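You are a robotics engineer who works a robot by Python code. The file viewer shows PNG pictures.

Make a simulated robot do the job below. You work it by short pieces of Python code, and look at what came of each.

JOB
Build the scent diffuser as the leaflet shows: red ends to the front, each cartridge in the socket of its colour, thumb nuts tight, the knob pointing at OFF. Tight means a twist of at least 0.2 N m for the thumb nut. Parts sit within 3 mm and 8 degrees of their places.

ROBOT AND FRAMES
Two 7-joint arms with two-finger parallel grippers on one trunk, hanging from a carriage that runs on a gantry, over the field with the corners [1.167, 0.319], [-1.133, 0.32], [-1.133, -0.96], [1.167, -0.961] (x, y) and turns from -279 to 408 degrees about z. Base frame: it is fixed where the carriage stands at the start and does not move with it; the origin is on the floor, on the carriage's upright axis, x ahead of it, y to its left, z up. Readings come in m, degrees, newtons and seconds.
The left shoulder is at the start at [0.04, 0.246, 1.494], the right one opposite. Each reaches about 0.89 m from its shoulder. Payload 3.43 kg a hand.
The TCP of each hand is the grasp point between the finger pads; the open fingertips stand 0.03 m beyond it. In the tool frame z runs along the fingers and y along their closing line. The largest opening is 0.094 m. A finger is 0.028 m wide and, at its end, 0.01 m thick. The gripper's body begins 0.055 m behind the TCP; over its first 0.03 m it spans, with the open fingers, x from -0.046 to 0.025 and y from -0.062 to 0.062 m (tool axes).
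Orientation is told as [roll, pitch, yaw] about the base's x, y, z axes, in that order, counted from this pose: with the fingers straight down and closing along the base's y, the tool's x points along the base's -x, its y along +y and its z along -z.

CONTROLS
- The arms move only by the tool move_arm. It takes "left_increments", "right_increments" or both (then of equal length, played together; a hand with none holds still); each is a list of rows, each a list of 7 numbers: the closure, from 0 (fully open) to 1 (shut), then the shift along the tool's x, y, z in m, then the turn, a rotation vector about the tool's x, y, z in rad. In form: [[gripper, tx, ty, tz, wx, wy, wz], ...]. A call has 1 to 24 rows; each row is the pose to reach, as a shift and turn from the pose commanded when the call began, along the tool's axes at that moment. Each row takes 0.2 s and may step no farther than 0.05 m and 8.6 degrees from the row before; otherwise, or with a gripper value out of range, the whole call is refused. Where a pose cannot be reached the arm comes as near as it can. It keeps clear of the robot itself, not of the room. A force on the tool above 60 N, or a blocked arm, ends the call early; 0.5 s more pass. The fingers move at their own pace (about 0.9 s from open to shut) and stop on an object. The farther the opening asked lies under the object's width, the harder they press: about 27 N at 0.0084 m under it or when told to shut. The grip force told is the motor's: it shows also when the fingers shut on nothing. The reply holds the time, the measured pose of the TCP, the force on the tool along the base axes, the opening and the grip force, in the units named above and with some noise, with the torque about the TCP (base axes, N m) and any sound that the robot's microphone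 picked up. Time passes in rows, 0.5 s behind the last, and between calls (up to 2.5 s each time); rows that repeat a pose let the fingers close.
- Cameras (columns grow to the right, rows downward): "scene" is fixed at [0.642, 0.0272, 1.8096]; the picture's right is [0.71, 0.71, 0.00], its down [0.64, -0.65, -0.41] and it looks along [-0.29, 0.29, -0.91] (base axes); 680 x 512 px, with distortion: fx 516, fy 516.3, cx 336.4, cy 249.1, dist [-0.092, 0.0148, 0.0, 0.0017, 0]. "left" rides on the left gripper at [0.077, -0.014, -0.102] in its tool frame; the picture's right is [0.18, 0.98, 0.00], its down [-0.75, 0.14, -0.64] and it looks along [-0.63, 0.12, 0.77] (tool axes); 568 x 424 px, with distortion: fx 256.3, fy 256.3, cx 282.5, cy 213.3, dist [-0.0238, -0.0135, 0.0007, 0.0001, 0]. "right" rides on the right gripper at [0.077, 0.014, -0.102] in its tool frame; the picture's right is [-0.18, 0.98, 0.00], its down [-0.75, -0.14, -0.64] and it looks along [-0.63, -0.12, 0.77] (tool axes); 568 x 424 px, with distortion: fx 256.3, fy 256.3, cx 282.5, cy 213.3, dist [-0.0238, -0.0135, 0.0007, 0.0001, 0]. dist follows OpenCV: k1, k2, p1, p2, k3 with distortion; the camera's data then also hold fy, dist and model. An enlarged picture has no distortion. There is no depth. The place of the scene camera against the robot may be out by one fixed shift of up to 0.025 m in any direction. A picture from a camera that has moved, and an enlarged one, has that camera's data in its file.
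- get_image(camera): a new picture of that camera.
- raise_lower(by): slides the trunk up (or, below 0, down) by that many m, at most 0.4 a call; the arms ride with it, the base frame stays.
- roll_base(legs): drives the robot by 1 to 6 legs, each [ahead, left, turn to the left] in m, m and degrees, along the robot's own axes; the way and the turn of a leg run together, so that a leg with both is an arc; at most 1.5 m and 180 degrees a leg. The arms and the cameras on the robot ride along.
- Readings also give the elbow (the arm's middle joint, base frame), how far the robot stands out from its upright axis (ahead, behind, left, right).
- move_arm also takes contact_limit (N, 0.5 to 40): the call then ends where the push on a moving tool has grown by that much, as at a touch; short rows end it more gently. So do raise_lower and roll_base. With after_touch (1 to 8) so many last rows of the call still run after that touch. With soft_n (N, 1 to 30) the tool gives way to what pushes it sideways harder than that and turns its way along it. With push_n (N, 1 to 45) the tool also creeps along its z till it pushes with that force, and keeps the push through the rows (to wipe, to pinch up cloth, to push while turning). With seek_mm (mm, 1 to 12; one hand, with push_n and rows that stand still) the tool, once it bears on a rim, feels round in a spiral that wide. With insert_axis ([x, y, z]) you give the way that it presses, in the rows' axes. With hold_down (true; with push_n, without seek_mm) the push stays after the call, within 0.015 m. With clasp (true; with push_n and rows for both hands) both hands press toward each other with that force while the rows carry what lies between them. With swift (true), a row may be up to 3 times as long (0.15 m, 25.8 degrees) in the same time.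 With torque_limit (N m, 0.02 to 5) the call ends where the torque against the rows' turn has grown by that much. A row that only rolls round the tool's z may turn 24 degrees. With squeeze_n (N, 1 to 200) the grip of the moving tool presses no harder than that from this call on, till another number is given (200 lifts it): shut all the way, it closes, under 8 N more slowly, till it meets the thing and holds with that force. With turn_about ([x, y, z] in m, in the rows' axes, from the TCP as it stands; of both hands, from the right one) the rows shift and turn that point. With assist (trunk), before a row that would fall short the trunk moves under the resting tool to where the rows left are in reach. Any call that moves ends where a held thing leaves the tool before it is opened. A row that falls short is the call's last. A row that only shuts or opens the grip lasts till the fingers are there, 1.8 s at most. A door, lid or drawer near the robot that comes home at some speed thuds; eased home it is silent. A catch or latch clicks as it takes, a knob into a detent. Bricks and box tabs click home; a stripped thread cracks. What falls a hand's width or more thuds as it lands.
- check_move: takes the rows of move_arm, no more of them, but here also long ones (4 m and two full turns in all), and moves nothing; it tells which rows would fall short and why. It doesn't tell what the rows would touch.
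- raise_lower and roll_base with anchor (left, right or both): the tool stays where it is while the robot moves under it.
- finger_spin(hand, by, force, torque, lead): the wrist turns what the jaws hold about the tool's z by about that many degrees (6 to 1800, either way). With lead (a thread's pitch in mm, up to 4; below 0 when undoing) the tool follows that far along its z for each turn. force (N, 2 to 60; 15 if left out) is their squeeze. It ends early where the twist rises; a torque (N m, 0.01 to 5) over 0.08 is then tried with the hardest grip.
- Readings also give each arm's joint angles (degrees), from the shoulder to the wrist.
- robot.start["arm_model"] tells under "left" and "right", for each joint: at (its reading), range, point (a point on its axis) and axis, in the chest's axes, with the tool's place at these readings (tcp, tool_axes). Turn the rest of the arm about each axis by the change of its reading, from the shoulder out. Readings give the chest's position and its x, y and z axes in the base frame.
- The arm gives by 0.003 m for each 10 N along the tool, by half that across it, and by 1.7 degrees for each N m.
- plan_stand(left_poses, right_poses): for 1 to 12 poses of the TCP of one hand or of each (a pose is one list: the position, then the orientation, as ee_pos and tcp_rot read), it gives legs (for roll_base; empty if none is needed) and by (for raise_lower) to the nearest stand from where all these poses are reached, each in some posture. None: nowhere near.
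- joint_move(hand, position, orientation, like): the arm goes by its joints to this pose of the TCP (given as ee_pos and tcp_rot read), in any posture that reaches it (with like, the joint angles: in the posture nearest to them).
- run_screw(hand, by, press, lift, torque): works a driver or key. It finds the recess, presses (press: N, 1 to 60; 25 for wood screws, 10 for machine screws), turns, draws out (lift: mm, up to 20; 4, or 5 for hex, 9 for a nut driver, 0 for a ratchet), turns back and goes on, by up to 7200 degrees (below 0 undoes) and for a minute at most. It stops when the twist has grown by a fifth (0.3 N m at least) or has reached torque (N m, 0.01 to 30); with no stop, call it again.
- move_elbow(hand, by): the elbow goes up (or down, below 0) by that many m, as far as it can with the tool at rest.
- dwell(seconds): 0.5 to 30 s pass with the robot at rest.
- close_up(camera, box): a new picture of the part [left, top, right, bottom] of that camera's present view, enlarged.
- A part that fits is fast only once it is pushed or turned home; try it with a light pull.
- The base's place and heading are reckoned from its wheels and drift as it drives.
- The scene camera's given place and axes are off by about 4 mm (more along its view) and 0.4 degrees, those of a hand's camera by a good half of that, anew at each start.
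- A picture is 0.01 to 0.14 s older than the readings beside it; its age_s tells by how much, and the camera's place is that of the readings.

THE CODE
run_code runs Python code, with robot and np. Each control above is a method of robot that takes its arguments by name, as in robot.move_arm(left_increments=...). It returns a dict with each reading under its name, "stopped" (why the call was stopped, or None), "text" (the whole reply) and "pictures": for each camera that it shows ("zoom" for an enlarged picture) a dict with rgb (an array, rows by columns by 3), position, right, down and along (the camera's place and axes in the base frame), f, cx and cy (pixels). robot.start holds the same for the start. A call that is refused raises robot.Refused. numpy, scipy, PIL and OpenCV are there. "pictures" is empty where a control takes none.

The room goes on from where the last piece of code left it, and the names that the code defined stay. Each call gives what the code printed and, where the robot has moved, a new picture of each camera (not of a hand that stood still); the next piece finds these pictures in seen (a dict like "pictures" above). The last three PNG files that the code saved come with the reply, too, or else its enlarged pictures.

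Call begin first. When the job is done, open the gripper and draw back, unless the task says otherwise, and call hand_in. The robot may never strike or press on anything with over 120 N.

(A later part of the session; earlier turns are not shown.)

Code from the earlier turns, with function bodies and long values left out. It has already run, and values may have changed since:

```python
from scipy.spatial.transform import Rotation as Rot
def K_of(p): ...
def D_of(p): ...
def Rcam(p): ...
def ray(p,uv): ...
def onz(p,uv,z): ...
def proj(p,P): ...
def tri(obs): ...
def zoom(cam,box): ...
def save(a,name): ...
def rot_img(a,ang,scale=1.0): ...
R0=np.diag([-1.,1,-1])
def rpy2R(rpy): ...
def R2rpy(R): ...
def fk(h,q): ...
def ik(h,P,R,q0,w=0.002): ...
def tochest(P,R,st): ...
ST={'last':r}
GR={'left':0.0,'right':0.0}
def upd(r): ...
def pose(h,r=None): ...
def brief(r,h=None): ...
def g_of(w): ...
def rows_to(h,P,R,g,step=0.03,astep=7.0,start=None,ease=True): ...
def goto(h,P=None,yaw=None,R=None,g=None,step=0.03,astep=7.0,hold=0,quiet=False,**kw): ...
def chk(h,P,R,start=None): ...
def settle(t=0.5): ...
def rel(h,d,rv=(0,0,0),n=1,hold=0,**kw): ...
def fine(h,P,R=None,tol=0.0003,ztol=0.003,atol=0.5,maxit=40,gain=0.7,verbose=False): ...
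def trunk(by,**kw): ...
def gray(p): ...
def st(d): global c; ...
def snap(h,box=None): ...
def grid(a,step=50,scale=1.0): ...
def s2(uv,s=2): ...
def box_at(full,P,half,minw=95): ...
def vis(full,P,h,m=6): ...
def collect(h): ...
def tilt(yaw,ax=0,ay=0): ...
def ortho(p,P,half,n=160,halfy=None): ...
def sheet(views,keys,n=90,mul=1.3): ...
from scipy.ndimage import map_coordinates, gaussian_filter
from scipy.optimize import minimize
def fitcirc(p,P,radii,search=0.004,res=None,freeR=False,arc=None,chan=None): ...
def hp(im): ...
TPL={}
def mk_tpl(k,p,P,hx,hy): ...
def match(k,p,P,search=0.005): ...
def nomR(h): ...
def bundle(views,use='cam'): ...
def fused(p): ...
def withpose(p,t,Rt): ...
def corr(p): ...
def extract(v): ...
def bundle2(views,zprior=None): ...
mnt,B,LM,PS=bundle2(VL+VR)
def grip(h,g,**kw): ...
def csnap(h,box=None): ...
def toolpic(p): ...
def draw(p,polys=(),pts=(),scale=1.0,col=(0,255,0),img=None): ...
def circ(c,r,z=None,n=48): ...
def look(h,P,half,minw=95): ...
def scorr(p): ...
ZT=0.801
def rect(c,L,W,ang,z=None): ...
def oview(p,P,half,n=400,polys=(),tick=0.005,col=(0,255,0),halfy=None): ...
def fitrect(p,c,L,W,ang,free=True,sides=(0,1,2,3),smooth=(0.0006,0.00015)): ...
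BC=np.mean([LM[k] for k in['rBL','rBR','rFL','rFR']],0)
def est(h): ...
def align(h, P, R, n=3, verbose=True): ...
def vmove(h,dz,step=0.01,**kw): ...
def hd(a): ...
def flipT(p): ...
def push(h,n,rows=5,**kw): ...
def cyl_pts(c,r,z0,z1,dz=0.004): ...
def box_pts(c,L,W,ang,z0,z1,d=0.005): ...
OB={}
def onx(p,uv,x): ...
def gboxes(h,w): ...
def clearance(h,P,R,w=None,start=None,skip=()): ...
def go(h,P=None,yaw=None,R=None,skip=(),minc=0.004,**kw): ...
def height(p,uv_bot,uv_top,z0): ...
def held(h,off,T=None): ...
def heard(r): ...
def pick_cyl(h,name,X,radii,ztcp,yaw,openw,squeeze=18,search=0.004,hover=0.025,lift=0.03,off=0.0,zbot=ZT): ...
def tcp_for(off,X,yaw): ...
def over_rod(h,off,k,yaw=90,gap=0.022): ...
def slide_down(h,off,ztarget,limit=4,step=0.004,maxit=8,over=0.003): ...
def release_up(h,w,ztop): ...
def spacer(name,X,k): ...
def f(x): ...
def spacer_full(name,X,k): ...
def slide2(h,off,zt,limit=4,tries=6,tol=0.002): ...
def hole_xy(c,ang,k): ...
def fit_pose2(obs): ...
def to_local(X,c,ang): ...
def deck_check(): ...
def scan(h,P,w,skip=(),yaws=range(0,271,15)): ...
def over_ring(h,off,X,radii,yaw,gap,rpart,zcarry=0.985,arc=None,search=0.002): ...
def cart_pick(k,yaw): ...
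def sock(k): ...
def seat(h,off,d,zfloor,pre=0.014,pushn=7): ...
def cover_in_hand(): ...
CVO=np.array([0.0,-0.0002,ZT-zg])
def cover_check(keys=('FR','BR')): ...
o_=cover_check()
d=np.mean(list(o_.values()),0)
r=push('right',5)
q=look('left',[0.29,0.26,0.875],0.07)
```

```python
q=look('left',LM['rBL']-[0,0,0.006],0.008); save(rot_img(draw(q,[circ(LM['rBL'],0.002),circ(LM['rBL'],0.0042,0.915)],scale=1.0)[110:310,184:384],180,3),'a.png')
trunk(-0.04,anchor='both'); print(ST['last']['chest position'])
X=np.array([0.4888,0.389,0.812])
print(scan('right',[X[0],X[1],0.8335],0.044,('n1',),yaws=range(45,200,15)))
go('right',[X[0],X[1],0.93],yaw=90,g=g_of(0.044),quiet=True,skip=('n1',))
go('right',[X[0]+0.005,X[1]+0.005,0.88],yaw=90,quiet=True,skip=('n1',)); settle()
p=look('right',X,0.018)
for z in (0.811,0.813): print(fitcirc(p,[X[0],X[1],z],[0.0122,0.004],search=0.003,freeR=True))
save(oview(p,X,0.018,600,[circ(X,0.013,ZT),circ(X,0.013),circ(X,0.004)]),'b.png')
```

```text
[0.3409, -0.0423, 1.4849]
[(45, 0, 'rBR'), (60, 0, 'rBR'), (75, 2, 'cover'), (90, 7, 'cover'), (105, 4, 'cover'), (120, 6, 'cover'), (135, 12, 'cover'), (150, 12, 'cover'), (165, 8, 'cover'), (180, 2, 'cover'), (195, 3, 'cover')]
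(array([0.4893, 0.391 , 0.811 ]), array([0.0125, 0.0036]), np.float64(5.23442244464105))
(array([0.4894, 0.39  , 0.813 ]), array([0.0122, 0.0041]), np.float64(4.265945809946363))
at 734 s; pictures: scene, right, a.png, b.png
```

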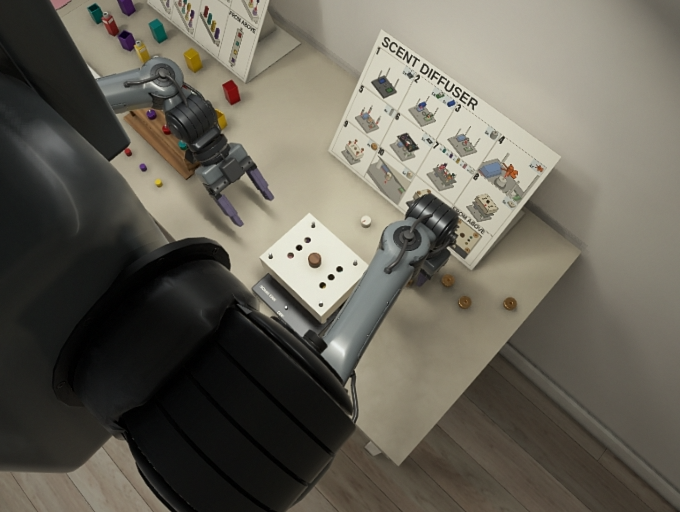

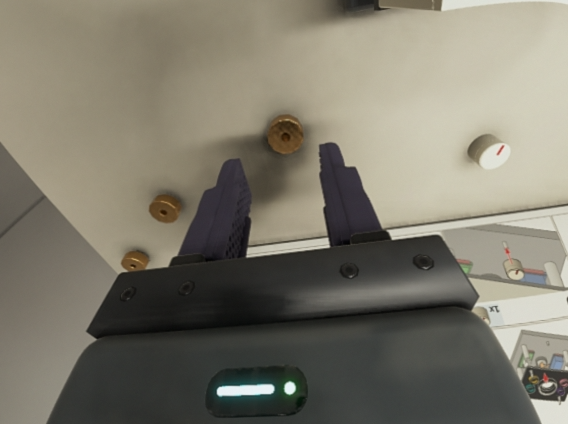

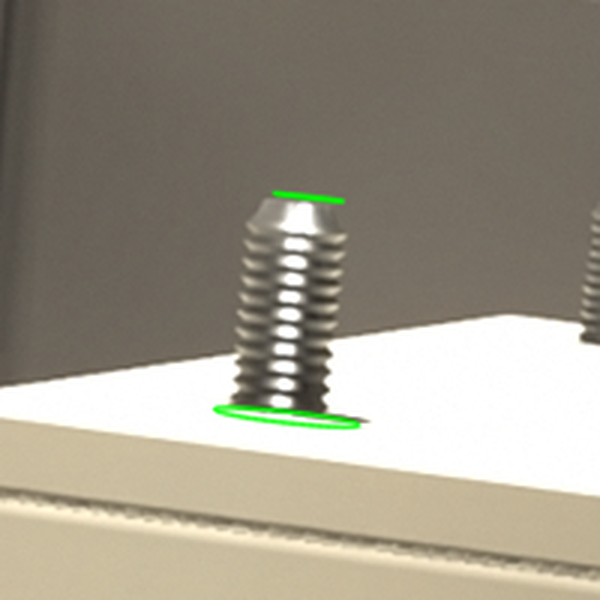

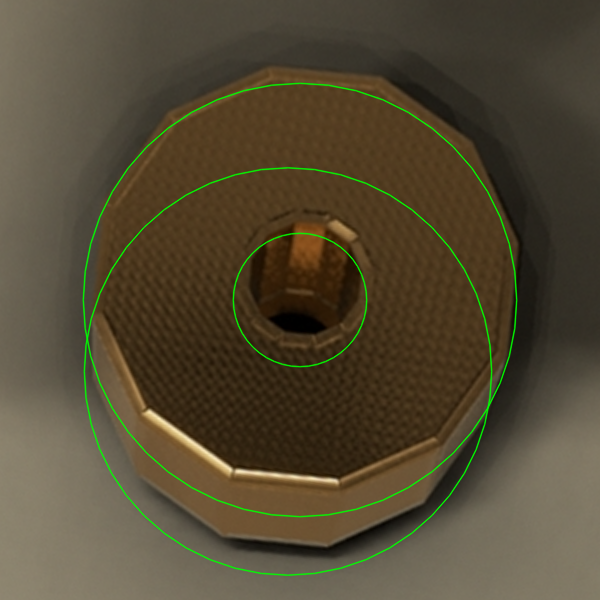

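```python
def poly12(c,ap,ang,z=None):
    a=np.radians(ang+15+30*np.arange(13)); R_=ap/np.cos(np.radians(15)); return np.c_[c[0]+R_*np.cos(a),c[1]+R_*np.sin(a),np.full(13,c[2] if z is None else z)]
def fitnut(p,X,search=0.003,faces=range(12),angs=np.arange(-15,15,3.),ap=0.0123):
    half=0.02; n=400; res=2*half/n; im=ortho(p,X,half,n).astype(np.float32); t=np.linspace(-0.8,0.8,7)*np.tan(np.radians(15))
    fa=np.array(list(faces))*30.
    def mk(sg):
        gx=np.stack([gaussian_filter(im[...,k],sg,order=(0,1)) for k in range(3)],-1); gy=np.stack([gaussian_filter(im[...,k],sg,order=(1,0)) for k in range(3)],-1)
        def S(cx,cy,ang,ap):
            a=np.radians(ang+fa)[:,None]; nx,ny=np.cos(a),np.sin(a)
            px=(ap*(nx-t*ny)).ravel(); py=(ap*(ny+t*nx)).ravel(); NX=np.repeat(nx,7); NY=np.repeat(ny,7)
            u=(np.atleast_1d(cx)[:,None]+px)/res+(n-1)/2; v=-(np.atleast_1d(cy)[:,None]+py)/res+(n-1)/2
            g=sum((map_coordinates(gx[...,k],[v,u],order=1)*NX-map_coordinates(gy[...,k],[v,u],order=1)*NY)**2 for k in range(3))
            return ((g+0.01)**0.25).mean(1)
        return S
    S=mk(3); g=np.arange(-search,search+1e-9,0.0003); GX,GY=np.meshgrid(g,g); best=(-1,)
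    for a in angs:
        s=S(GX.ravel(),GY.ravel(),a,ap); i=s.argmax()
        if s[i]>best[0]: best=(s[i],GX.ravel()[i]*1e3,GY.ravel()[i]*1e3,a)
    S=mk(1.5); x=np.array([best[1],best[2],best[3]/5,ap*1e3])
    s=minimize(lambda x:-S(x[0]*1e-3,x[1]*1e-3,x[2]*5,x[3]*1e-3)[0],x,method='Nelder-Mead',options={'initial_simplex':np.vstack([x,x+np.eye(4)*0.2]),'xatol':0.005,'fatol':1e-5}); x=s.x
    return np.array([X[0]+x[0]*1e-3,X[1]+x[1]*1e-3,X[2]]),x[3]*1e-3,x[2]*5,-s.fun
ZN=0.8125
def pick_nut(name,X,yaw0):
    h='right'; X=np.array([X[0],X[1],ZN])
    go(h,[X[0],X[1],0.93],yaw=yaw0,g=g_of(0.04),quiet=True,skip=(name,))
    go(h,[X[0],X[1],0.865],yaw=yaw0,quiet=True,step=0.015,skip=(name,)); settle()
    p=look(h,X,0.018); c,ap,ang,s=fitnut(p,X); ch,_,sh=fitcirc(p,c,[0.004],search=0.0015); print('nut',c,round(ap,4),round(ang,1),round(s,2),'hole-centre',((ch-c)*1000).round(1))
    im1=oview(p,c,0.017,340,[poly12(c,ap,ang),circ(ch,0.004)])
    yaw=ang+30*round((yaw0-ang)/30); t,Rt=p['T']; R=rpy2R([0,0,yaw]); P2=np.array([c[0],c[1],0.8335])
    cl=clearance(h,P2,R,skip=(name,)); print('yaw',yaw,cl); assert cl[0]>0.003
    rel(h,(P2-t)*[1,1,0],rv=Rot.from_matrix(R@Rt.T).as_rotvec(),n=3,hold=1)
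    r=vmove(h,0.8335-est(h)[0][2],step=0.004,contact_limit=3)
    if r['stopped']: brief(r,h); raise RuntimeError('touch')
    zs=[]
    for i in range(6):
        p=look(h,c,0.018); c2,ap2,ang2,s=fitnut(p,c,search=0.002,angs=[ang]); t,Rt=p['T']; e=R0@(Rt.T@(c2-t)); zs.append(t[2]); print(' offset',(e*1000).round(1),'z',round(t[2],4))
        dz=0.8335-t[2]
        if abs(e[0])<0.0005 and abs(e[1])<0.0008 and abs(dz)<0.0012: break
        rel(h,Rt@(R0@np.array([e[0]*0.7,e[1]*0.7,0]))+[0,0,dz*0.6],hold=1)
    r=grip(h,1.0,squeeze_n=20); zg=est(h)[0][2]; print('gripped',r[h+'_gripper_width'],r[h+'_gripper_force'],round(zg,4)); OB.pop(name,None)
    vmove(h,0.03)
    pb=flipT(snap(h,[232,125,332,200])); Xt=np.array([0,0,ZN-zg]); cb,_,s=fitcirc(pb,Xt,[0.004],search=0.0025); c3,ap3,ang3,s3=fitnut(pb,cb,search=0.001,faces=[0,1,11,5,6,7],angs=[0]); print('in hand hole',(cb*1000).round(1),'poly',(c3*1000).round(1),round(ap3,4),round(ang3,1))
    save(np.hstack([im1,oview(pb,Xt,0.017,340,[poly12(c3,ap3,ang3),circ(cb,0.004),poly12(c3,ap3,ang3,ZT-zg)])]),'pick_nut.png')
    return np.array([cb[0],cb[1],ZT-zg])
go('right',[X[0],X[1],0.93],quiet=True,skip=('n1',))
NO=pick_nut('n1',[0.4893,0.390],142)
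```

```text
nut [0.4886 0.3899 0.8125] 0.0122 -5.8 2.55 hole-centre [-0.7 -0.6  0. ]
yaw 144.20089203610806 (0.013, 'cover', np.float64(1.0))
 offset [ -0.2   0.1 -20.8] z 0.8333
gripped 0.0245 15.8 0.8332
in hand hole [  0.3   0.1 -20.7] poly [ -0.1  -0.5 -20.7] 0.0126 -0.7
at 745 s; pictures: scene, right, pick_nut.png
```

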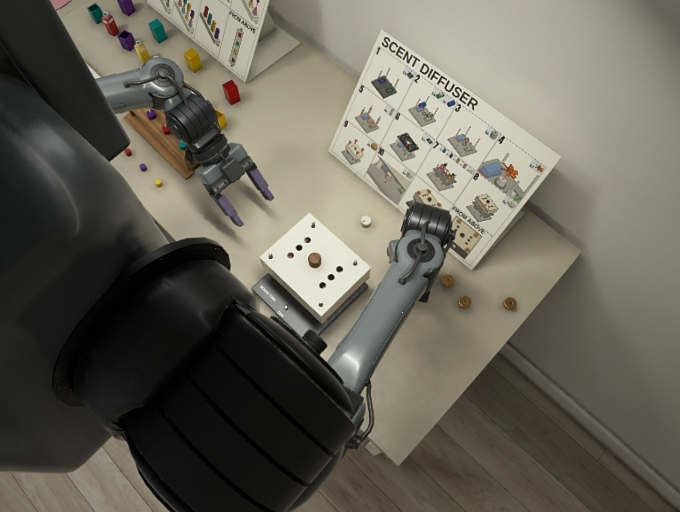

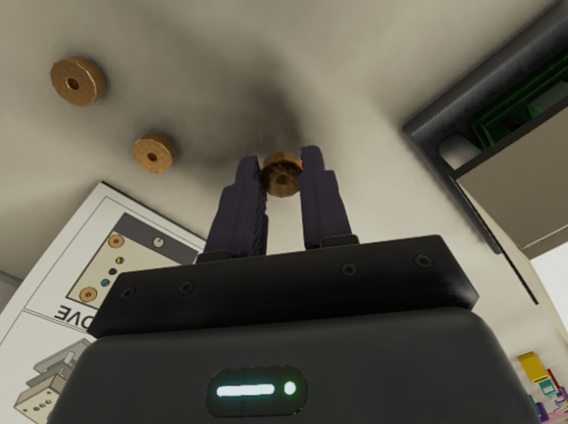

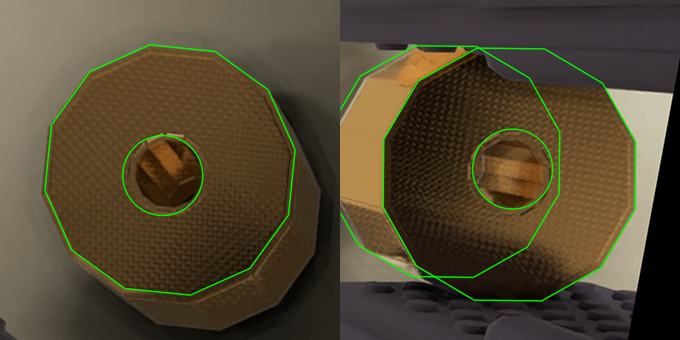

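```python
def side(k,half=0.014,name=None):
    q=look('left',LM[k]+[0,0,-0.003],half); im=draw(q,[circ(LM[k],0.002),circ(LM[k],0.0042,0.915)]); im=im[::-1,::-1].copy()
    if name: save(im,name)
    return im
def nut_on(off,k,yaw=90):
    p0=pose('right')[0]
    go('right',[p0[0],p0[1],0.95],quiet=True,step=0.02)
    cz=ST['last']['chest position'][2]
    if cz<1.51: trunk(1.52-cz,anchor='left')
    p0=pose('right')[0]
    if p0[2]<0.985: go('right',[p0[0],p0[1],0.99],quiet=True)
    d=over_rod('right',off,k,yaw=yaw,gap=0.034)
    assert np.hypot(d[0],d[1])<0.003
    rel('right',[d[0],d[1],d[2]+0.006],n=6,hold=1,contact_limit=3)
    a=side(k)
    r=vmove('right',-0.012,step=0.0007,contact_limit=2.5); hb=held('right',off); print('touch',hb,r['right_force'],r['stopped'] is not None,heard(r))
    save(np.hstack([a,side(k)]),'side.png'); return hb
NO[:2]=[0.0001,-0.0001]
hb=nut_on(NO,'rBL')
```

```text
rBL seen [ 0.8 -0.1  0. ] 3.5 part-rod [-1.  -1.  35.3] [ 0.2 -0.1 90.1]
touch [0.3094 0.3106 0.9278] [-0.6, 0.3, 0.5] True []
at 755 s; pictures: scene, right, rod.png, side.png
```

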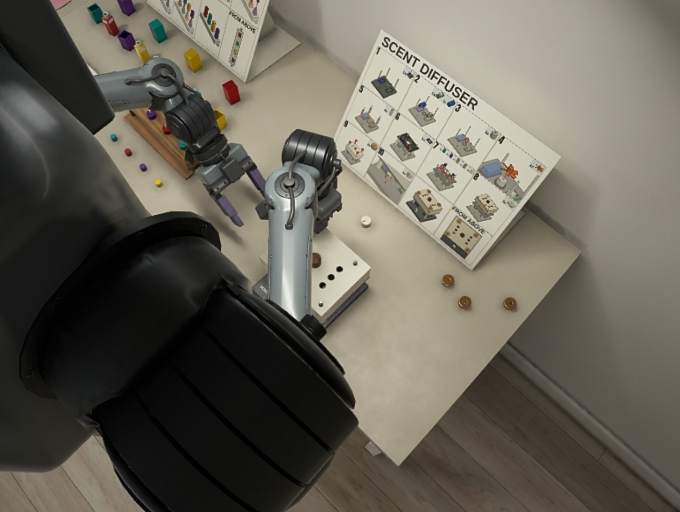

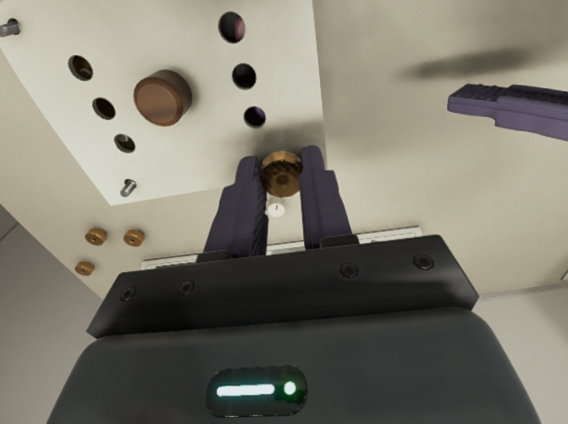

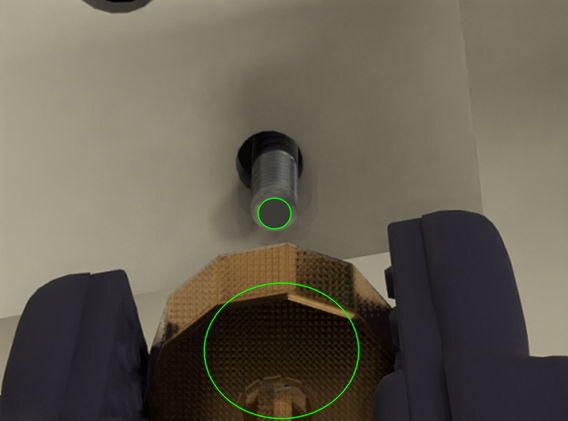

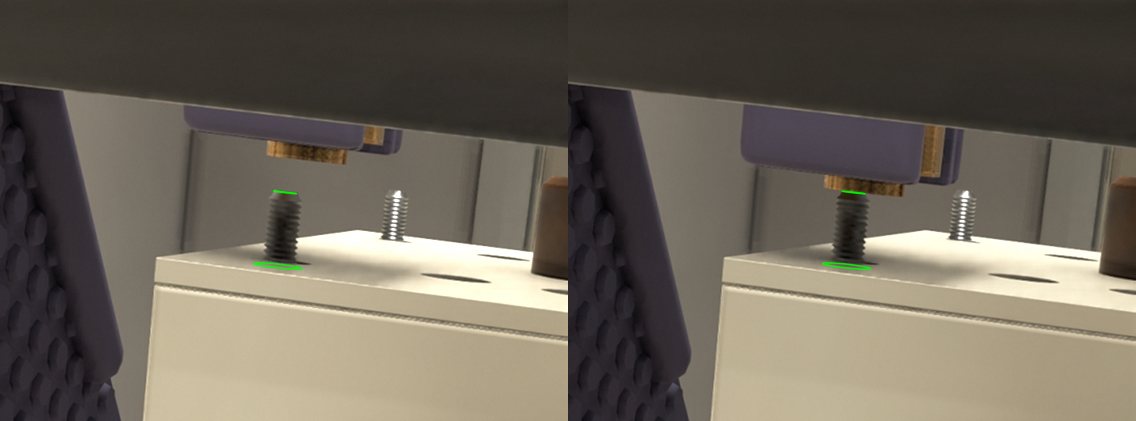

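```python
def loc_rods(h,keys,search=0.003):
    full=csnap(h); out={}; ims=[]
    for k in keys:
        uv=proj(full,LM[k])
        if not(4<uv[0]<564 and 4<uv[1]<420): continue
        p=csnap(h,box_at(full,LM[k],0.008)); c,_,s=fitcirc(p,LM[k],[0.002],search=search); out[k]=c-LM[k]; print(k,((c-LM[k])*1000).round(1),round(s,1))
        ims.append(oview(p,LM[k],0.007,200,[circ(c,0.002)]))
    return out,ims,full
o_,ims,full=loc_rods('right',['rBR','rFR','rFL'])
for vx,vy in [(-0.042,0.02),(-0.042,0.0),(-0.042,-0.02),(0.042,0.02),(0.042,0),(0.042,-0.02)]:
    X=np.array([BC[0]+vx,BC[1]+vy,0.915]); p=csnap('right',box_at(full,X,0.01)); c,rr,s=fitcirc(p,X,[0.006],search=0.003,freeR=True); print(vx,vy,((c-X)*1000).round(1),rr,round(s,1))
print(held('right',NO,full['T'])-LM['rBL'])
save(np.hstack(ims),'a.png')
pb=flipT(snap('right',[232,125,332,200])); save(oview(pb,[0,0,ZN-0.8332],0.017,450,[poly12([0,0,ZN-0.8332],0.0125,0),circ([0,0,ZN-0.8332],0.004)]),'b.png')
```

```text
rBR [0.  0.7 0. ] 3.8
-0.042 0.02 [0.3 0.9 0. ] [0.0059] 4.0
-0.042 0.0 [ 0.3 -0.9  0. ] [0.0061] 4.6
-0.042 -0.02 [ 0.4 -2.7  0. ] [0.0062] 4.9
0.042 0.02 [1.1 1.9 0. ] [0.0065] 6.4
0.042 0 [ 1.3 -0.2  0. ] [0.0065] 6.9
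0.042 -0.02 [ 1.3 -2.3  0. ] [0.0065] 6.8
[0.0022 0.001  0.    ]
at 755 s; pictures: a.png, b.png
```

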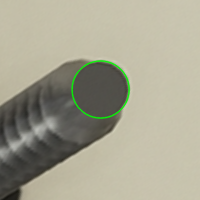

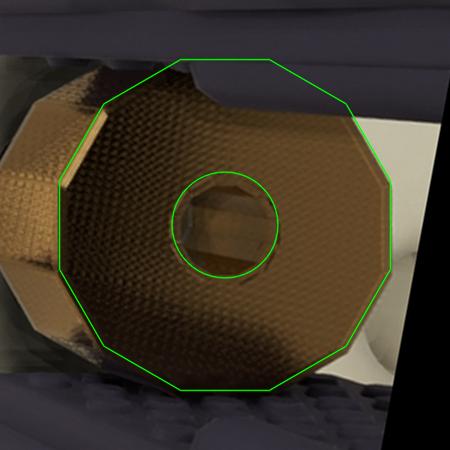

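```python
REFROD={'rBL':['rBR'],'rBR':['rBL'],'rFL':['rFR'],'rFR':['rFL']}
def nut_err(off,k):
    full=csnap('right'); es=[]
    for kk in REFROD[k]:
        p=csnap('right',box_at(full,LM[kk],0.008)); c,_,s=fitcirc(p,LM[kk],[0.002],search=0.003); es.append(c-LM[kk])
    e=held('right',off,full['T'])-(LM[k]+np.mean(es,0)); return e,s
def nut_servo(off,k,gap=0.002,tol=0.0005):
    for i in range(10):
        e,s=nut_err(off,k); print(' err',(e*1000).round(1),round(s,1))
        if np.hypot(e[0],e[1])<tol and abs(e[2]-gap)<0.0015: return e
        assert np.hypot(e[0],e[1])<0.005
        rel('right',[-e[0]*0.75,-e[1]*0.75,(gap-e[2])*0.7],hold=1,contact_limit=3)
    return e
vmove('right',0.0025)
nut_servo(NO,'rBL')
r=vmove('right',-0.008,step=0.0007,contact_limit=2.5); hb=held('right',NO); print('touch',hb,r['right_force'],r['stopped'] is not None,heard(r)); print(nut_err(NO,'rBL'))
side('rBL',name='side.png');
```

```text
err [ 2.3 -1.   2.7] 3.7
 err [1.8 0.8 0.7] 3.6
 err [0.1 0.1 1.9] 3.7
touch [0.3065 0.311  0.9256] [-0.6, 1.4, -0.4] True []
(array([-0.0001,  0.0009, -0.0021]), np.float64(3.9940794266818616))
at 759 s; pictures: scene, side.png
```

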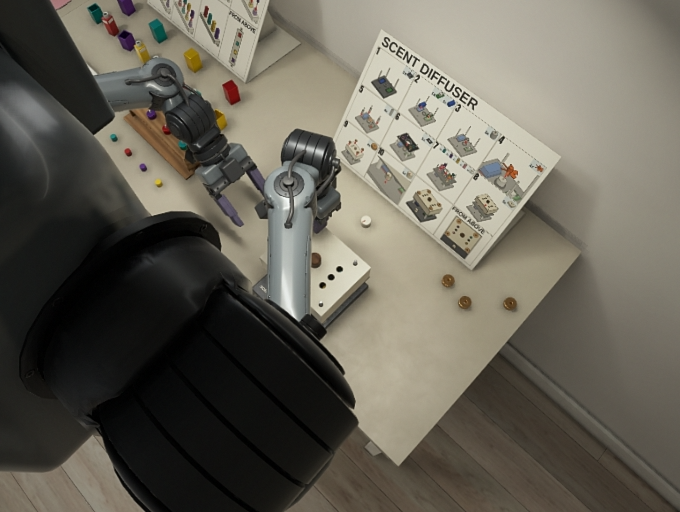

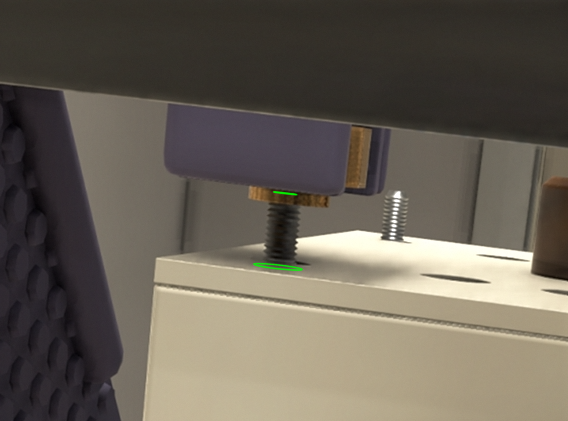

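```python
def twist(h,deg,step=12,**kw):
    n=int(np.ceil(abs(deg)/step)); rows=[[GR[h],0,0,0,0,0,float(np.radians(deg)*(i+1)/n)] for i in range(n)]
    return upd(robot.move_arm(**{h+'_increments':rows},**kw))
def allowed(r,h='right'):
    for l in r['text'].split('\n'):
        if l.startswith(h+' joints allow'): return eval(l.split(':')[1])
print(allowed(ST['last']))
r=twist('right',-150,push_n=2,torque_limit=0.15); brief(r,'right'); print(held('right',NO)); a=side('rBL')
r=twist('right',250,push_n=3,torque_limit=0.15); brief(r,'right'); print(held('right',NO)); save(np.hstack([a,side('rBL')]),'side.png')
```

```text
[90.0, -360.0]
right p [0.3064, 0.3081, 0.9508] rot [-0.1, 0.0, -119.8] F [-2.7, -1.3, -0.4] T [-0.03, 0.03, -0.01] w 0.0245 gf 16.0 q [7.9, -2.3, -33.6, 80.6, -53.4, -87.0, -60.9]
  TXT: right joints allow a turn about the tool's z of: [230.0, -210.0]
[0.3058 0.3072 0.9197]
right p [0.3087, 0.3094, 0.9489] rot [0.0, -0.1, -4.2] F [-2.9, -0.3, 0.6] T [-0.06, 0.08, 0.0] w 0.0245 gf 15.9 q [3.9, -10.5, -44.6, 77.5, 64.2, -84.6, 77.9]
STOPPED: stopped in row 21 (right hand): the arm was blocked (upper arm on the robot's body); the commanded pose is now the measured one
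  TXT: right joints allow a turn about the tool's z of: [0.0, -360.0] | the right upper arm leant on something, up to 43 N | hardest press of base, trunk or arm so far: 43 N | stops so far: 1 | stopped in row 21 (right hand): the arm was blocked (upper arm on the robot's body); the commanded pose is now the measured one
[0.3091 0.3098 0.9175]
at 767 s; hardest press of base, trunk or arm so far: 43 N; pictures: scene, right, side.png
```

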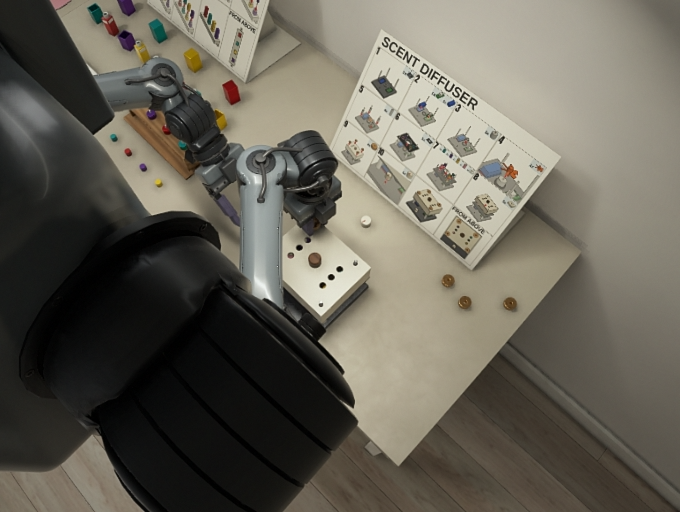

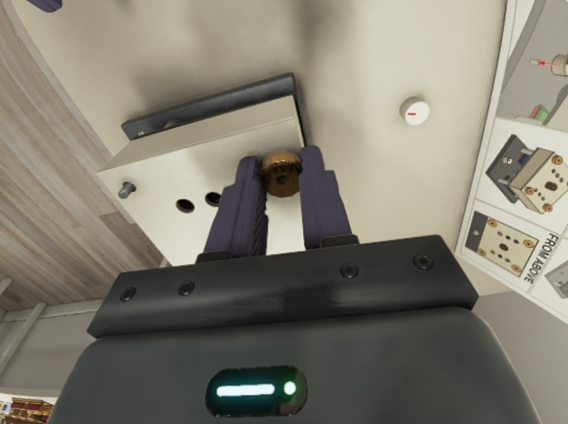

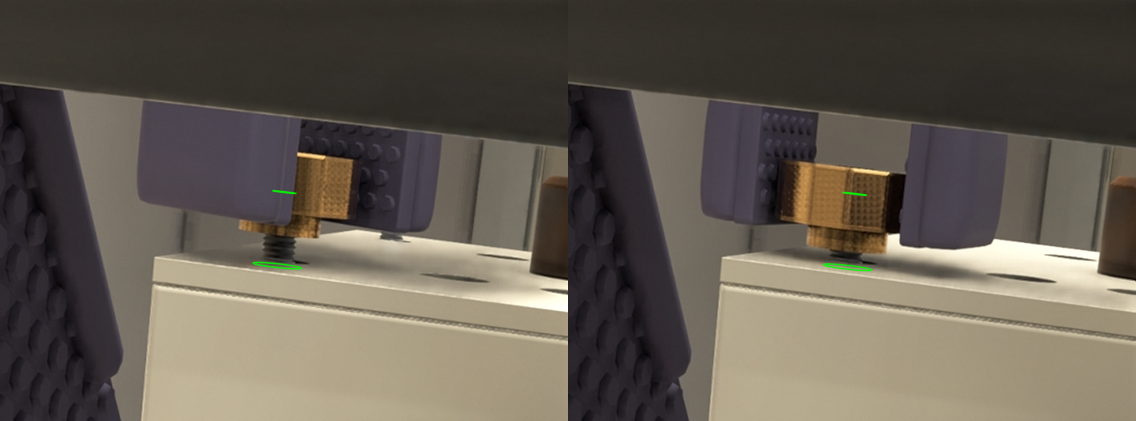

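```python
r=grip('right',g_of(0.036)); brief(r,'right')
print(robot.check_move(right_increments=[[GR['right'],0,0,0,0,0,-0.14*(i+1)] for i in range(12)])['text'])
r=twist('right',-95,step=8); print(r['text'])
side('rBL',name='side.png');
```

```text
right p [0.3104, 0.3101, 0.9489] rot [0.2, -0.3, -4.2] F [0.4, 0.8, 0.1] T [0.0, 0.02, -0.03] w 0.0363 gf 0.2 q [3.9, -10.5, -44.5, 77.4, 64.2, -84.6, 77.9]
  TXT: right joints allow a turn about the tool's z of: [0.0, -360.0] | the right upper arm leant on something, up to 39 N | hardest press of base, trunk or arm so far: 43 N | stops so far: 1
every row is in reach
time_s: 770.9
left_ee_pos: [0.1718, 0.2584, 0.9089]
left_tcp_rot: [-0.1, -39.9, 0.4]
left_force: [0.0, -0.8, -0.4]
left_wrist_torque: [-0.03, 0.02, -0.02]
left_gripper_width: 0.0704
left_gripper_force: 0.0
left_joint angles: [-2.1, 28.5, -21.1, 82.4, -66.2, -18.8, -10.5]
left_elbow: [-0.0617, -0.0046, 1.2125]
right_ee_pos: [0.3103, 0.3084, 0.95]
right_tcp_rot: [-0.3, 0.0, 90.9]
right_force: [-0.6, 0.7, -0.1]
right_wrist_torque: [0.04, -0.01, -0.03]
right_gripper_width: 0.0363
right_gripper_force: 0.1
right_joint angles: [2.4, -2.6, -43.2, 85.0, 19.6, -88.6, 25.3]
right_elbow: [0.5455, 0.0432, 1.1795]
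right joints allow a turn about the tool's z of: [80.0, -360.0]
the right upper arm leant on something, up to 28 N
trunk travel left (down, up): [-0.749, 0.032]
robot x, y, heading: [0.3405, -0.0411, 92.5]
stands out: [0.404, 0.094, 0.475, 0.314]
chest position: [0.3388, -0.0423, 1.5161]
chest axes: [[-0.0445, 0.999, 0.0], [-0.999, -0.0445, -0.0001], [-0.0001, 0.0, 1.0]]
hardest press of base, trunk or arm so far: 43 N
stops so far: 1
at 771 s; hardest press of base, trunk or arm so far: 43 N; pictures: scene, right, side.png
```

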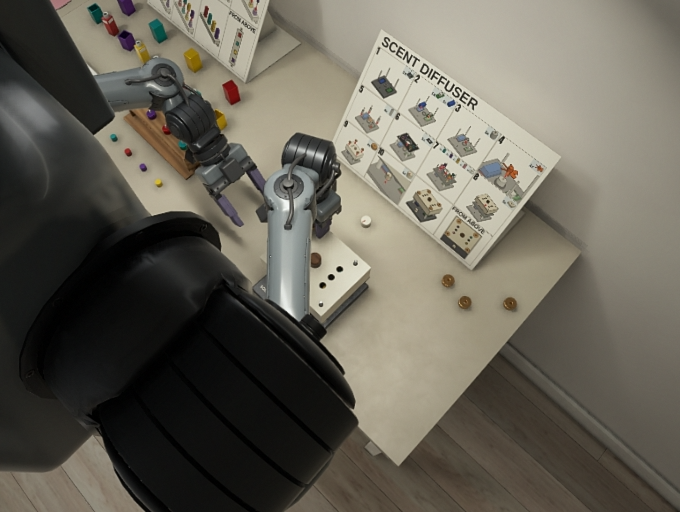

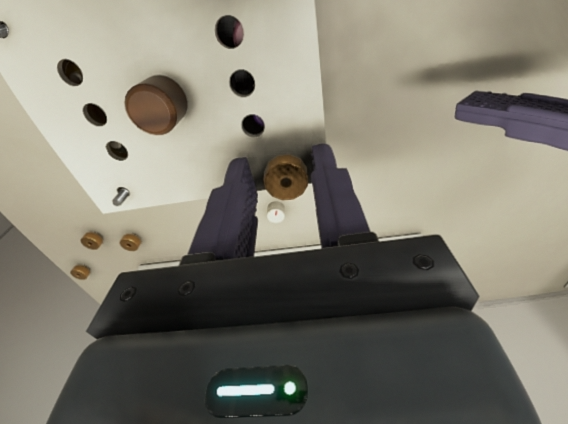

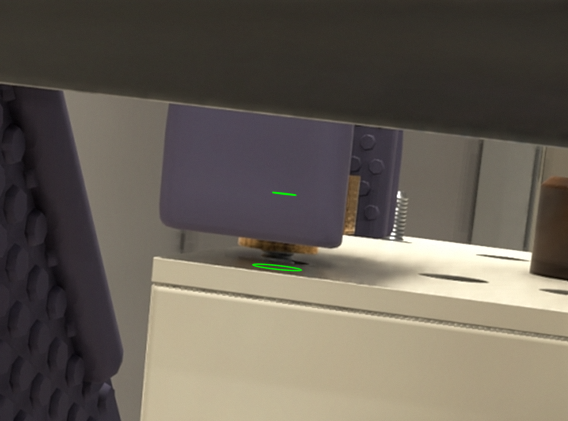

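```python
def leaned(r): return [l for l in r['text'].split('\n') if 'leant' in l]
r=vmove('right',0.04,step=0.008); print(leaned(r),r['right_joint angles'])
side('rBL',name='side.png')
OB['nBL']=cyl_pts(LM['rBL'],0.013,0.917,0.93)
go('right',[0.45,0.28,0.99],yaw=120,quiet=True)
go('right',[0.56,0.26,0.96],yaw=180,g=0.0,quiet=True)
r=go('right',[0.55,0.26,0.915],R=tilt(180,0,-40)); print(leaned(r))
go('left',[0.17,0.28,0.96],R=tilt(0),quiet=True)
go('left',[0.20,0.29,0.985],yaw=90,g=g_of(0.038),quiet=True)
r=go('left',[LM['rBL'][0],LM['rBL'][1],0.985],yaw=135); settle()
ZN2=0.9175+0.0115
p=look('left',[LM['rBL'][0],LM['rBL'][1],ZN2],0.018); c,ap,ang,s=fitnut(p,[LM['rBL'][0],LM['rBL'][1],ZN2],ap=0.0125); print(c-LM['rBL'],ap,ang,s)
save(oview(p,c,0.017,400,[poly12(c,ap,ang)]),'a.png')
o_,ims,full=loc_rods('left',['rBR','rFR','rFL'])
```

```text
[] [3.5, -0.7, -45.3, 91.9, 20.7, -95.3, 26.5]
Traceback (most recent call last):
  File "code96", line 8, in <module>
    r=go('right',[0.55,0.26,0.915],R=tilt(180,0,-40)); print(leaned(r))
  File "code43", line 50, in go
    if 'every row' not in t: raise RuntimeError('not in reach: '+t)
                             ^^^^^^^^^^^^^^^^^^^^^^^^^^^^^^^^^^^^^^
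RuntimeError: not in reach: right hand would fall short: row 2, 3, 4, 5, 6 (row 2: the arm would meet the robot's body; short by 0.008 m and 7.0 degrees; another posture of the arm reaches the last pose; with assist the robot looks for a place from which the rows are in reach)
at 776 s; hardest press of base, trunk or arm so far: 43 N; pictures: scene, right, side.png
```

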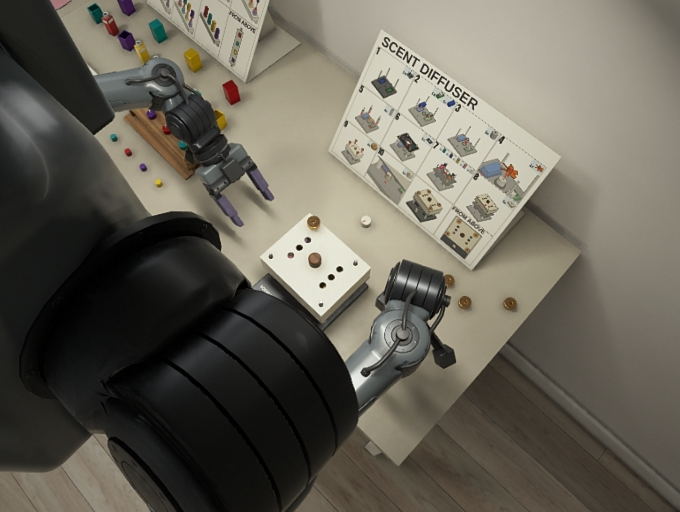

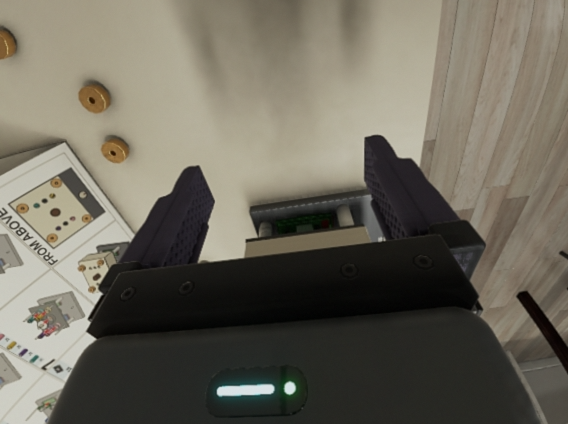

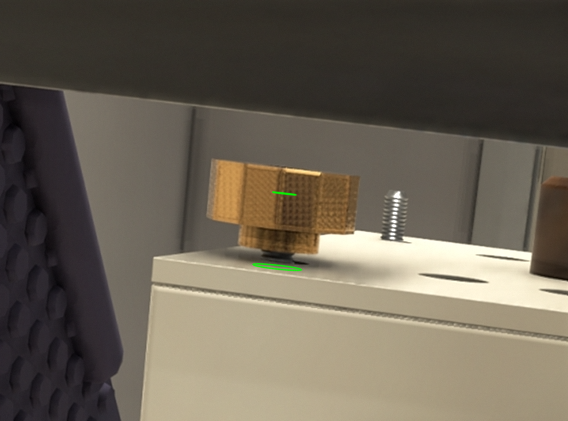

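```python
ZN=0.815
go('right',[0.62,0.28,0.97],yaw=150,quiet=True)
go('left',[0.17,0.28,0.96],R=tilt(0),quiet=True)
go('left',[0.20,0.29,0.985],yaw=90,g=g_of(0.038),quiet=True)
def reloc(h,views,keys=('rFL','rFR','rBR','rBL'),txt=True):
    A=[];Bv=[]
    for P,yaw in views:
        go(h,P,yaw=yaw,quiet=True); settle(); full=csnap(h); row=[]
        for k in list(keys)+(['SCENT','FAN','OFF'] if txt else []):
            if not vis(full,LM[k],h,10): continue
            p=csnap(h,box_at(full,LM[k],0.016 if k in TPL else 0.008))
            if k in TPL:
                c,s=match(k,p,LM[k],search=0.008)
                if s<0.8: continue
            else:
                c,_,s=fitcirc(p,LM[k],[0.002],search=0.005)
                if s<2.5: continue
            A.append(LM[k][:2]);Bv.append(c[:2]); row.append((k,((c-LM[k])[:2]*1000).round(1).tolist()))
        print(row)
    A=np.array(A);Bv=np.array(Bv); a=A-A.mean(0); b=Bv-Bv.mean(0); th=np.arctan2((a[:,0]*b[:,1]-a[:,1]*b[:,0]).sum(),(a*b).sum())
    Rm=np.array([[np.cos(th),-np.sin(th)],[np.sin(th),np.cos(th)]]); t=Bv.mean(0)-Rm@A.mean(0)
    print('base turn',round(np.degrees(th),2),'centre shift',((Rm@BC[:2]+t-BC[:2])*1000).round(1)); return Rm,t
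Rm,tt=reloc('left',[([0.34,0.22,1.0],90),([0.36,0.21,1.0],135),([0.35,0.25,1.0],100)],keys=('rFL','rFR','rBR'))
```

```text
[('rFL', [0.6, -0.2]), ('rFR', [0.7, -0.7]), ('SCENT', [0.4, -0.4]), ('FAN', [0.4, -0.4]), ('OFF', [0.4, -0.6])]
Traceback (most recent call last):
  File "code97", line 24, in <module>
    Rm,tt=reloc('left',[([0.34,0.22,1.0],90),([0.36,0.21,1.0],135),([0.35,0.25,1.0],100)],keys=('rFL','rFR','rBR'))
          ~~~~~^^^^^^^^^^^^^^^^^^^^^^^^^^^^^^^^^^^^^^^^^^^^^^^^^^^^^^^^^^^^^^^^^^^^^^^^^^^^^^^^^^^^^^^^^^^^^^^^^^^^
  File "code97", line 9, in reloc
    go(h,P,yaw=yaw,quiet=True); settle(); full=csnap(h); row=[]
    ~~^^^^^^^^^^^^^^^^^^^^^^^^
  File "code43", line 50, in go
    if 'every row' not in t: raise RuntimeError('not in reach: '+t)
                             ^^^^^^^^^^^^^^^^^^^^^^^^^^^^^^^^^^^^^^
RuntimeError: not in reach: left hand would fall short: row 1, 2, 3, 4, 5, 6 (row 1: joint 5, 7 at its end (1 is at the shoulder); short by 0.004 m and 8.0 degrees; another posture of the arm reaches the last pose; with assist the robot looks for a place from which the rows are in reach)
at 784 s; hardest press of base, trunk or arm so far: 43 N; pictures: scene, right, left, 1635_zoom.png, 1636_zoom.png, 1637_zoom.png
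```

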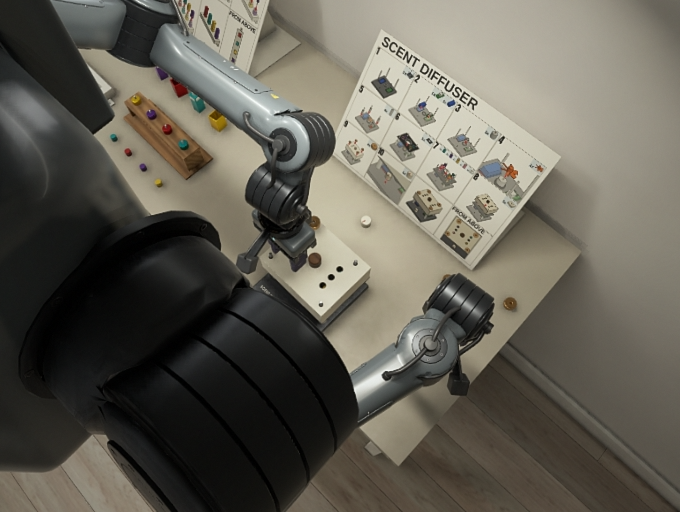

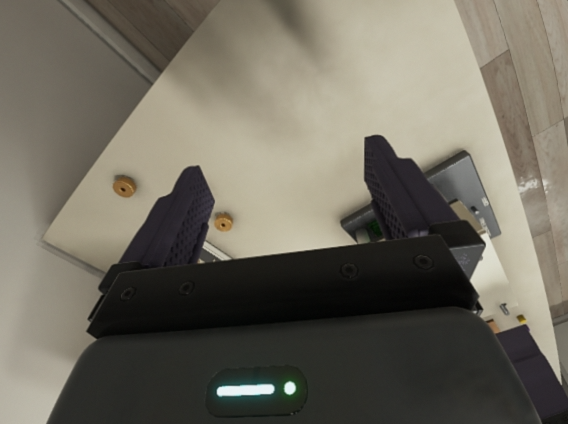

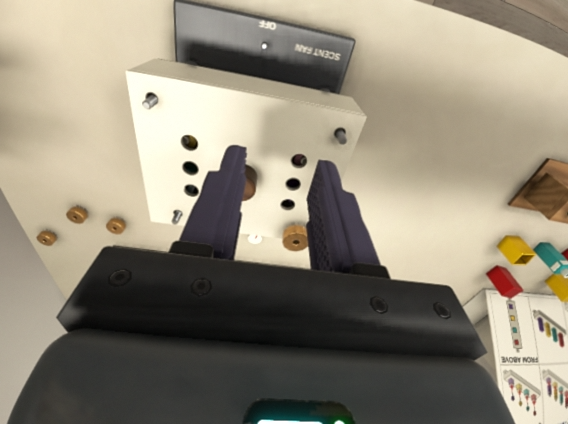

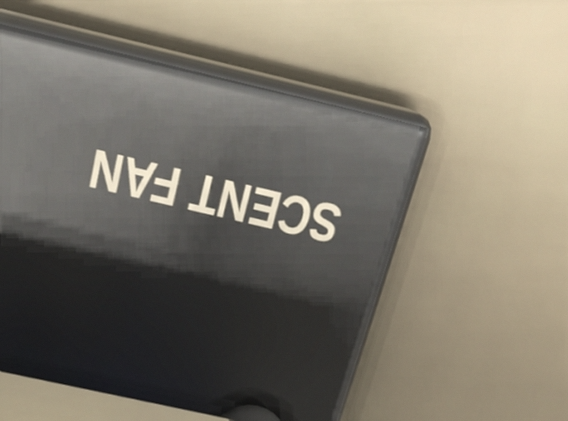

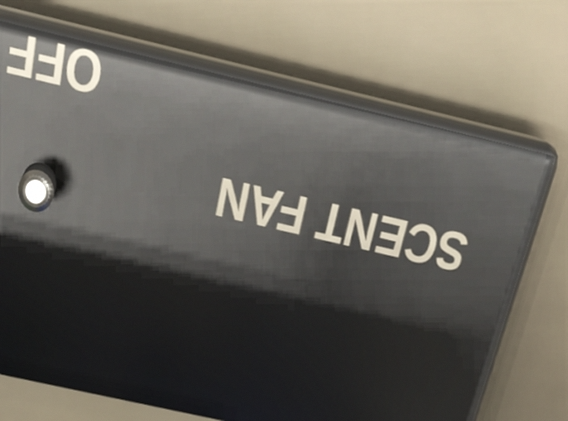

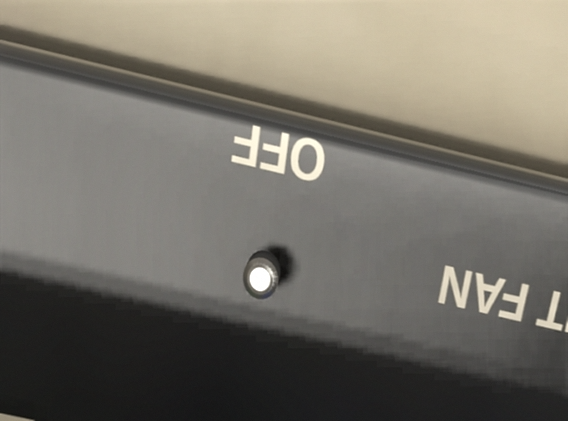

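```python
print(ST['last']['left_joint angles'],ST['last']['left_elbow'])
def fitnut2(p,X,search=0.003,faces=range(12),angs=np.arange(-15,15,3.)):
    c,ap,ang,s=fitnut(p,X,search=search,faces=faces,angs=angs,ap=0.0124); ch,_,sh=fitcirc(p,c,[0.004],search=0.0012); return c,ap,ang,s,ch
def onto_nut(h,k,ztop,yaw0,ztcp):
    X=np.array([LM[k][0],LM[k][1],ztop]); nm='n'+k[1:]
    go(h,[X[0],X[1],0.985],yaw=yaw0,g=g_of(0.036),quiet=True,skip=(nm,)); settle()
    p=look(h,X,0.018); c,ap,ang,s,ch=fitnut2(p,X); print('nut',((c-X)*1000).round(1),round(ap,4),round(ang,1),round(s,2),'hole',((ch-X)*1000).round(1))
    im1=oview(p,X,0.017,340,[poly12(c,ap,ang),circ(ch,0.004)])
    yaw=ang+30*round((yaw0-ang)/30); t,Rt=p['T']; R=rpy2R([0,0,yaw])
    rel(h,(c-t)*[1,1,0],rv=Rot.from_matrix(R@Rt.T).as_rotvec(),n=3,hold=1)
    r=vmove(h,ztcp-est(h)[0][2],step=0.004,contact_limit=3)
    if r['stopped']: brief(r,h); raise RuntimeError('touch')
    for i in range(8):
        p=look(h,c,0.018); c2,ap2,ang2,s,ch=fitnut2(p,c,search=0.002,angs=[ang]); t,Rt=p['T']; cm=(c2+ch)/2; e=R0@(Rt.T@(cm-t)); dz=ztcp-t[2]; print(' offset',(e*1000).round(1),'z',round(t[2],4))
        if abs(e[0])<0.0005 and abs(e[1])<0.0005 and abs(dz)<0.0012: break
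        rel(h,Rt@(R0@np.array([e[0]*0.7,e[1]*0.7,0]))+[0,0,dz*0.6],hold=1)
    save(np.hstack([im1,oview(p,X,0.017,340,[poly12(c2,ap2,ang2),circ(ch,0.004)])]),'nut.png')
    brief(ST['last'],h)
onto_nut('left','rBL',0.931,20,0.951)
print(robot.check_move(left_increments=[[GR['left'],0,0,0,0,0,0.14*(i+1)] for i in range(18)])['text'])
```

```text
[47.9, 9.7, -93.0, 96.1, -83.9, -42.0, 172.8] [0.0575, 0.2359, 1.2875]
nut [0.8 0.3 0. ] 0.0124 -3.8 5.85 hole [0.8 0.4 0. ]
 offset [  1.   -0.4 -21.4] z 0.9524
 offset [  0.1   0.8 -20.2] z 0.9512
 offset [ -1.3  -0.2 -19.6] z 0.9506
 offset [  0.2   0.2 -20.6] z 0.9516
left p [0.3071, 0.3099, 0.9513] rot [0.3, -0.2, 25.7] F [0.5, 0.0, -0.4] T [0.0, -0.01, 0.01] w 0.0366 gf 0.1 q [63.6, 8.7, -112.5, 83.3, -60.3, -23.2, 97.0]
  TXT: left joints allow a turn about the tool's z of: [290.0, -260.0] | hardest press of base, trunk or arm so far: 43 N | stops so far: 1
every row is in reach
at 792 s; hardest press of base, trunk or arm so far: 43 N; pictures: scene, left, nut.png
```

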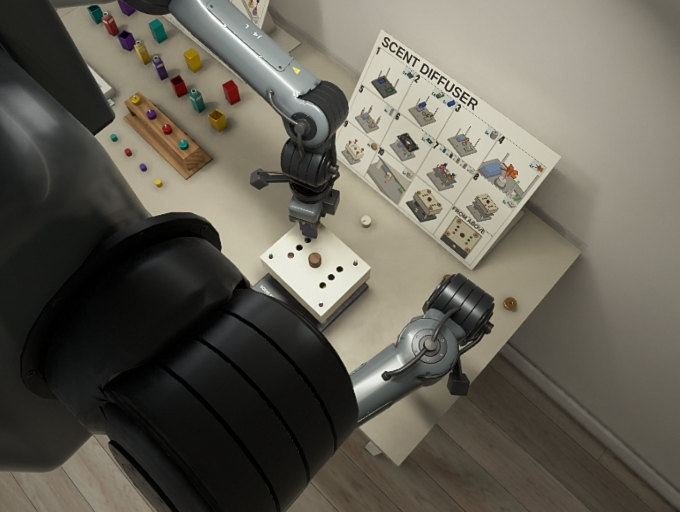

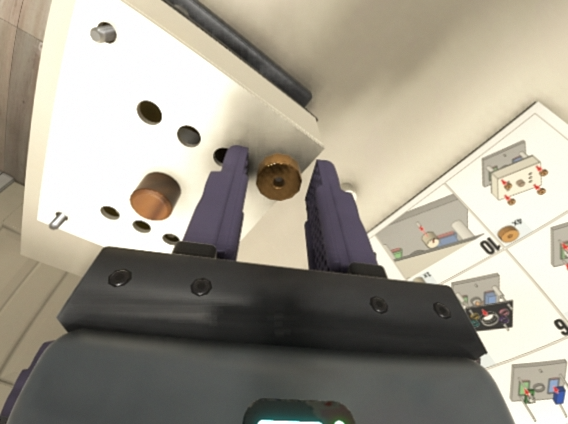

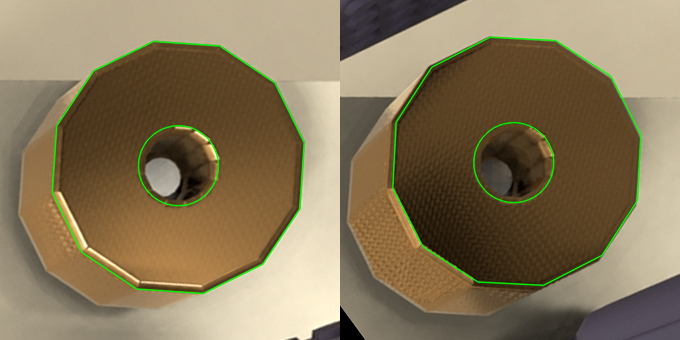

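```python
r=upd(robot.finger_spin(hand='left',by=270,force=15,torque=0.3,lead=1.5)); print(r['text'])
print({k:v for k,v in r.items() if not k.startswith(('left_','right_')) and k not in('text','pictures')})
```

```text
time_s: 801.4
left_ee_pos: [0.3071, 0.3102, 0.9505]
left_tcp_rot: [-0.2, 0.3, 116.0]
left_force: [-0.6, 0.3, 0.5]
left_mean force: [0.05, 0.05, -0.07]
left_wrist_torque: [-0.01, 0.02, 0.02]
left_gripper_width: 0.0385
left_gripper_force: 0.1
left_joint angles: [83.7, -8.9, -146.7, 87.5, -33.8, -4.1, -149.0]
left_elbow: [0.1445, 0.3197, 1.4543]
right_ee_pos: [0.6186, 0.2799, 0.9707]
right_tcp_rot: [0.0, 0.1, 149.7]
right_force: [0.3, 0.1, 0.0]
right_mean force: [0.01, 0.01, -0.09]
right_wrist_torque: [0.02, -0.01, 0.02]
right_gripper_width: 0.0936
right_gripper_force: 0.1
right_joint angles: [-19.1, -4.9, 13.6, 110.5, -16.2, -90.8, -55.5]
right_elbow: [0.5684, -0.075, 1.1866]
trunk travel left (down, up): [-0.749, 0.032]
robot x, y, heading: [0.3405, -0.0411, 92.5]
stands out: [0.429, 0.108, 0.312, 0.375]
chest position: [0.3408, -0.0428, 1.5167]
chest axes: [[-0.0445, 0.999, 0.0], [-0.999, -0.0445, 0.0], [0.0, 0.0, 1.0]]
hardest press of base, trunk or arm so far: 43 N
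stops so far: 1
fingers rolled: 270.0
strokes: 2
{'stopped': None, 'time_s': 801.4, 'trunk travel left (down, up)': [-0.749, 0.032], 'robot x, y, heading': [0.3405, -0.0411, 92.5], 'stands out': [0.429, 0.108, 0.312, 0.375], 'chest position': [0.3408, -0.0428, 1.5167], 'chest axes': [[-0.0445, 0.999, 0.0], [-0.999, -0.0445, 0.0], [0.0, 0.0, 1.0]], 'hardest press of base, trunk or arm so far': '43 N', 'stops so far': 1, 'fingers rolled': 270.0, 'strokes': 2}
at 801 s; hardest press of base, trunk or arm so far: 43 N; pictures: scene, left
```

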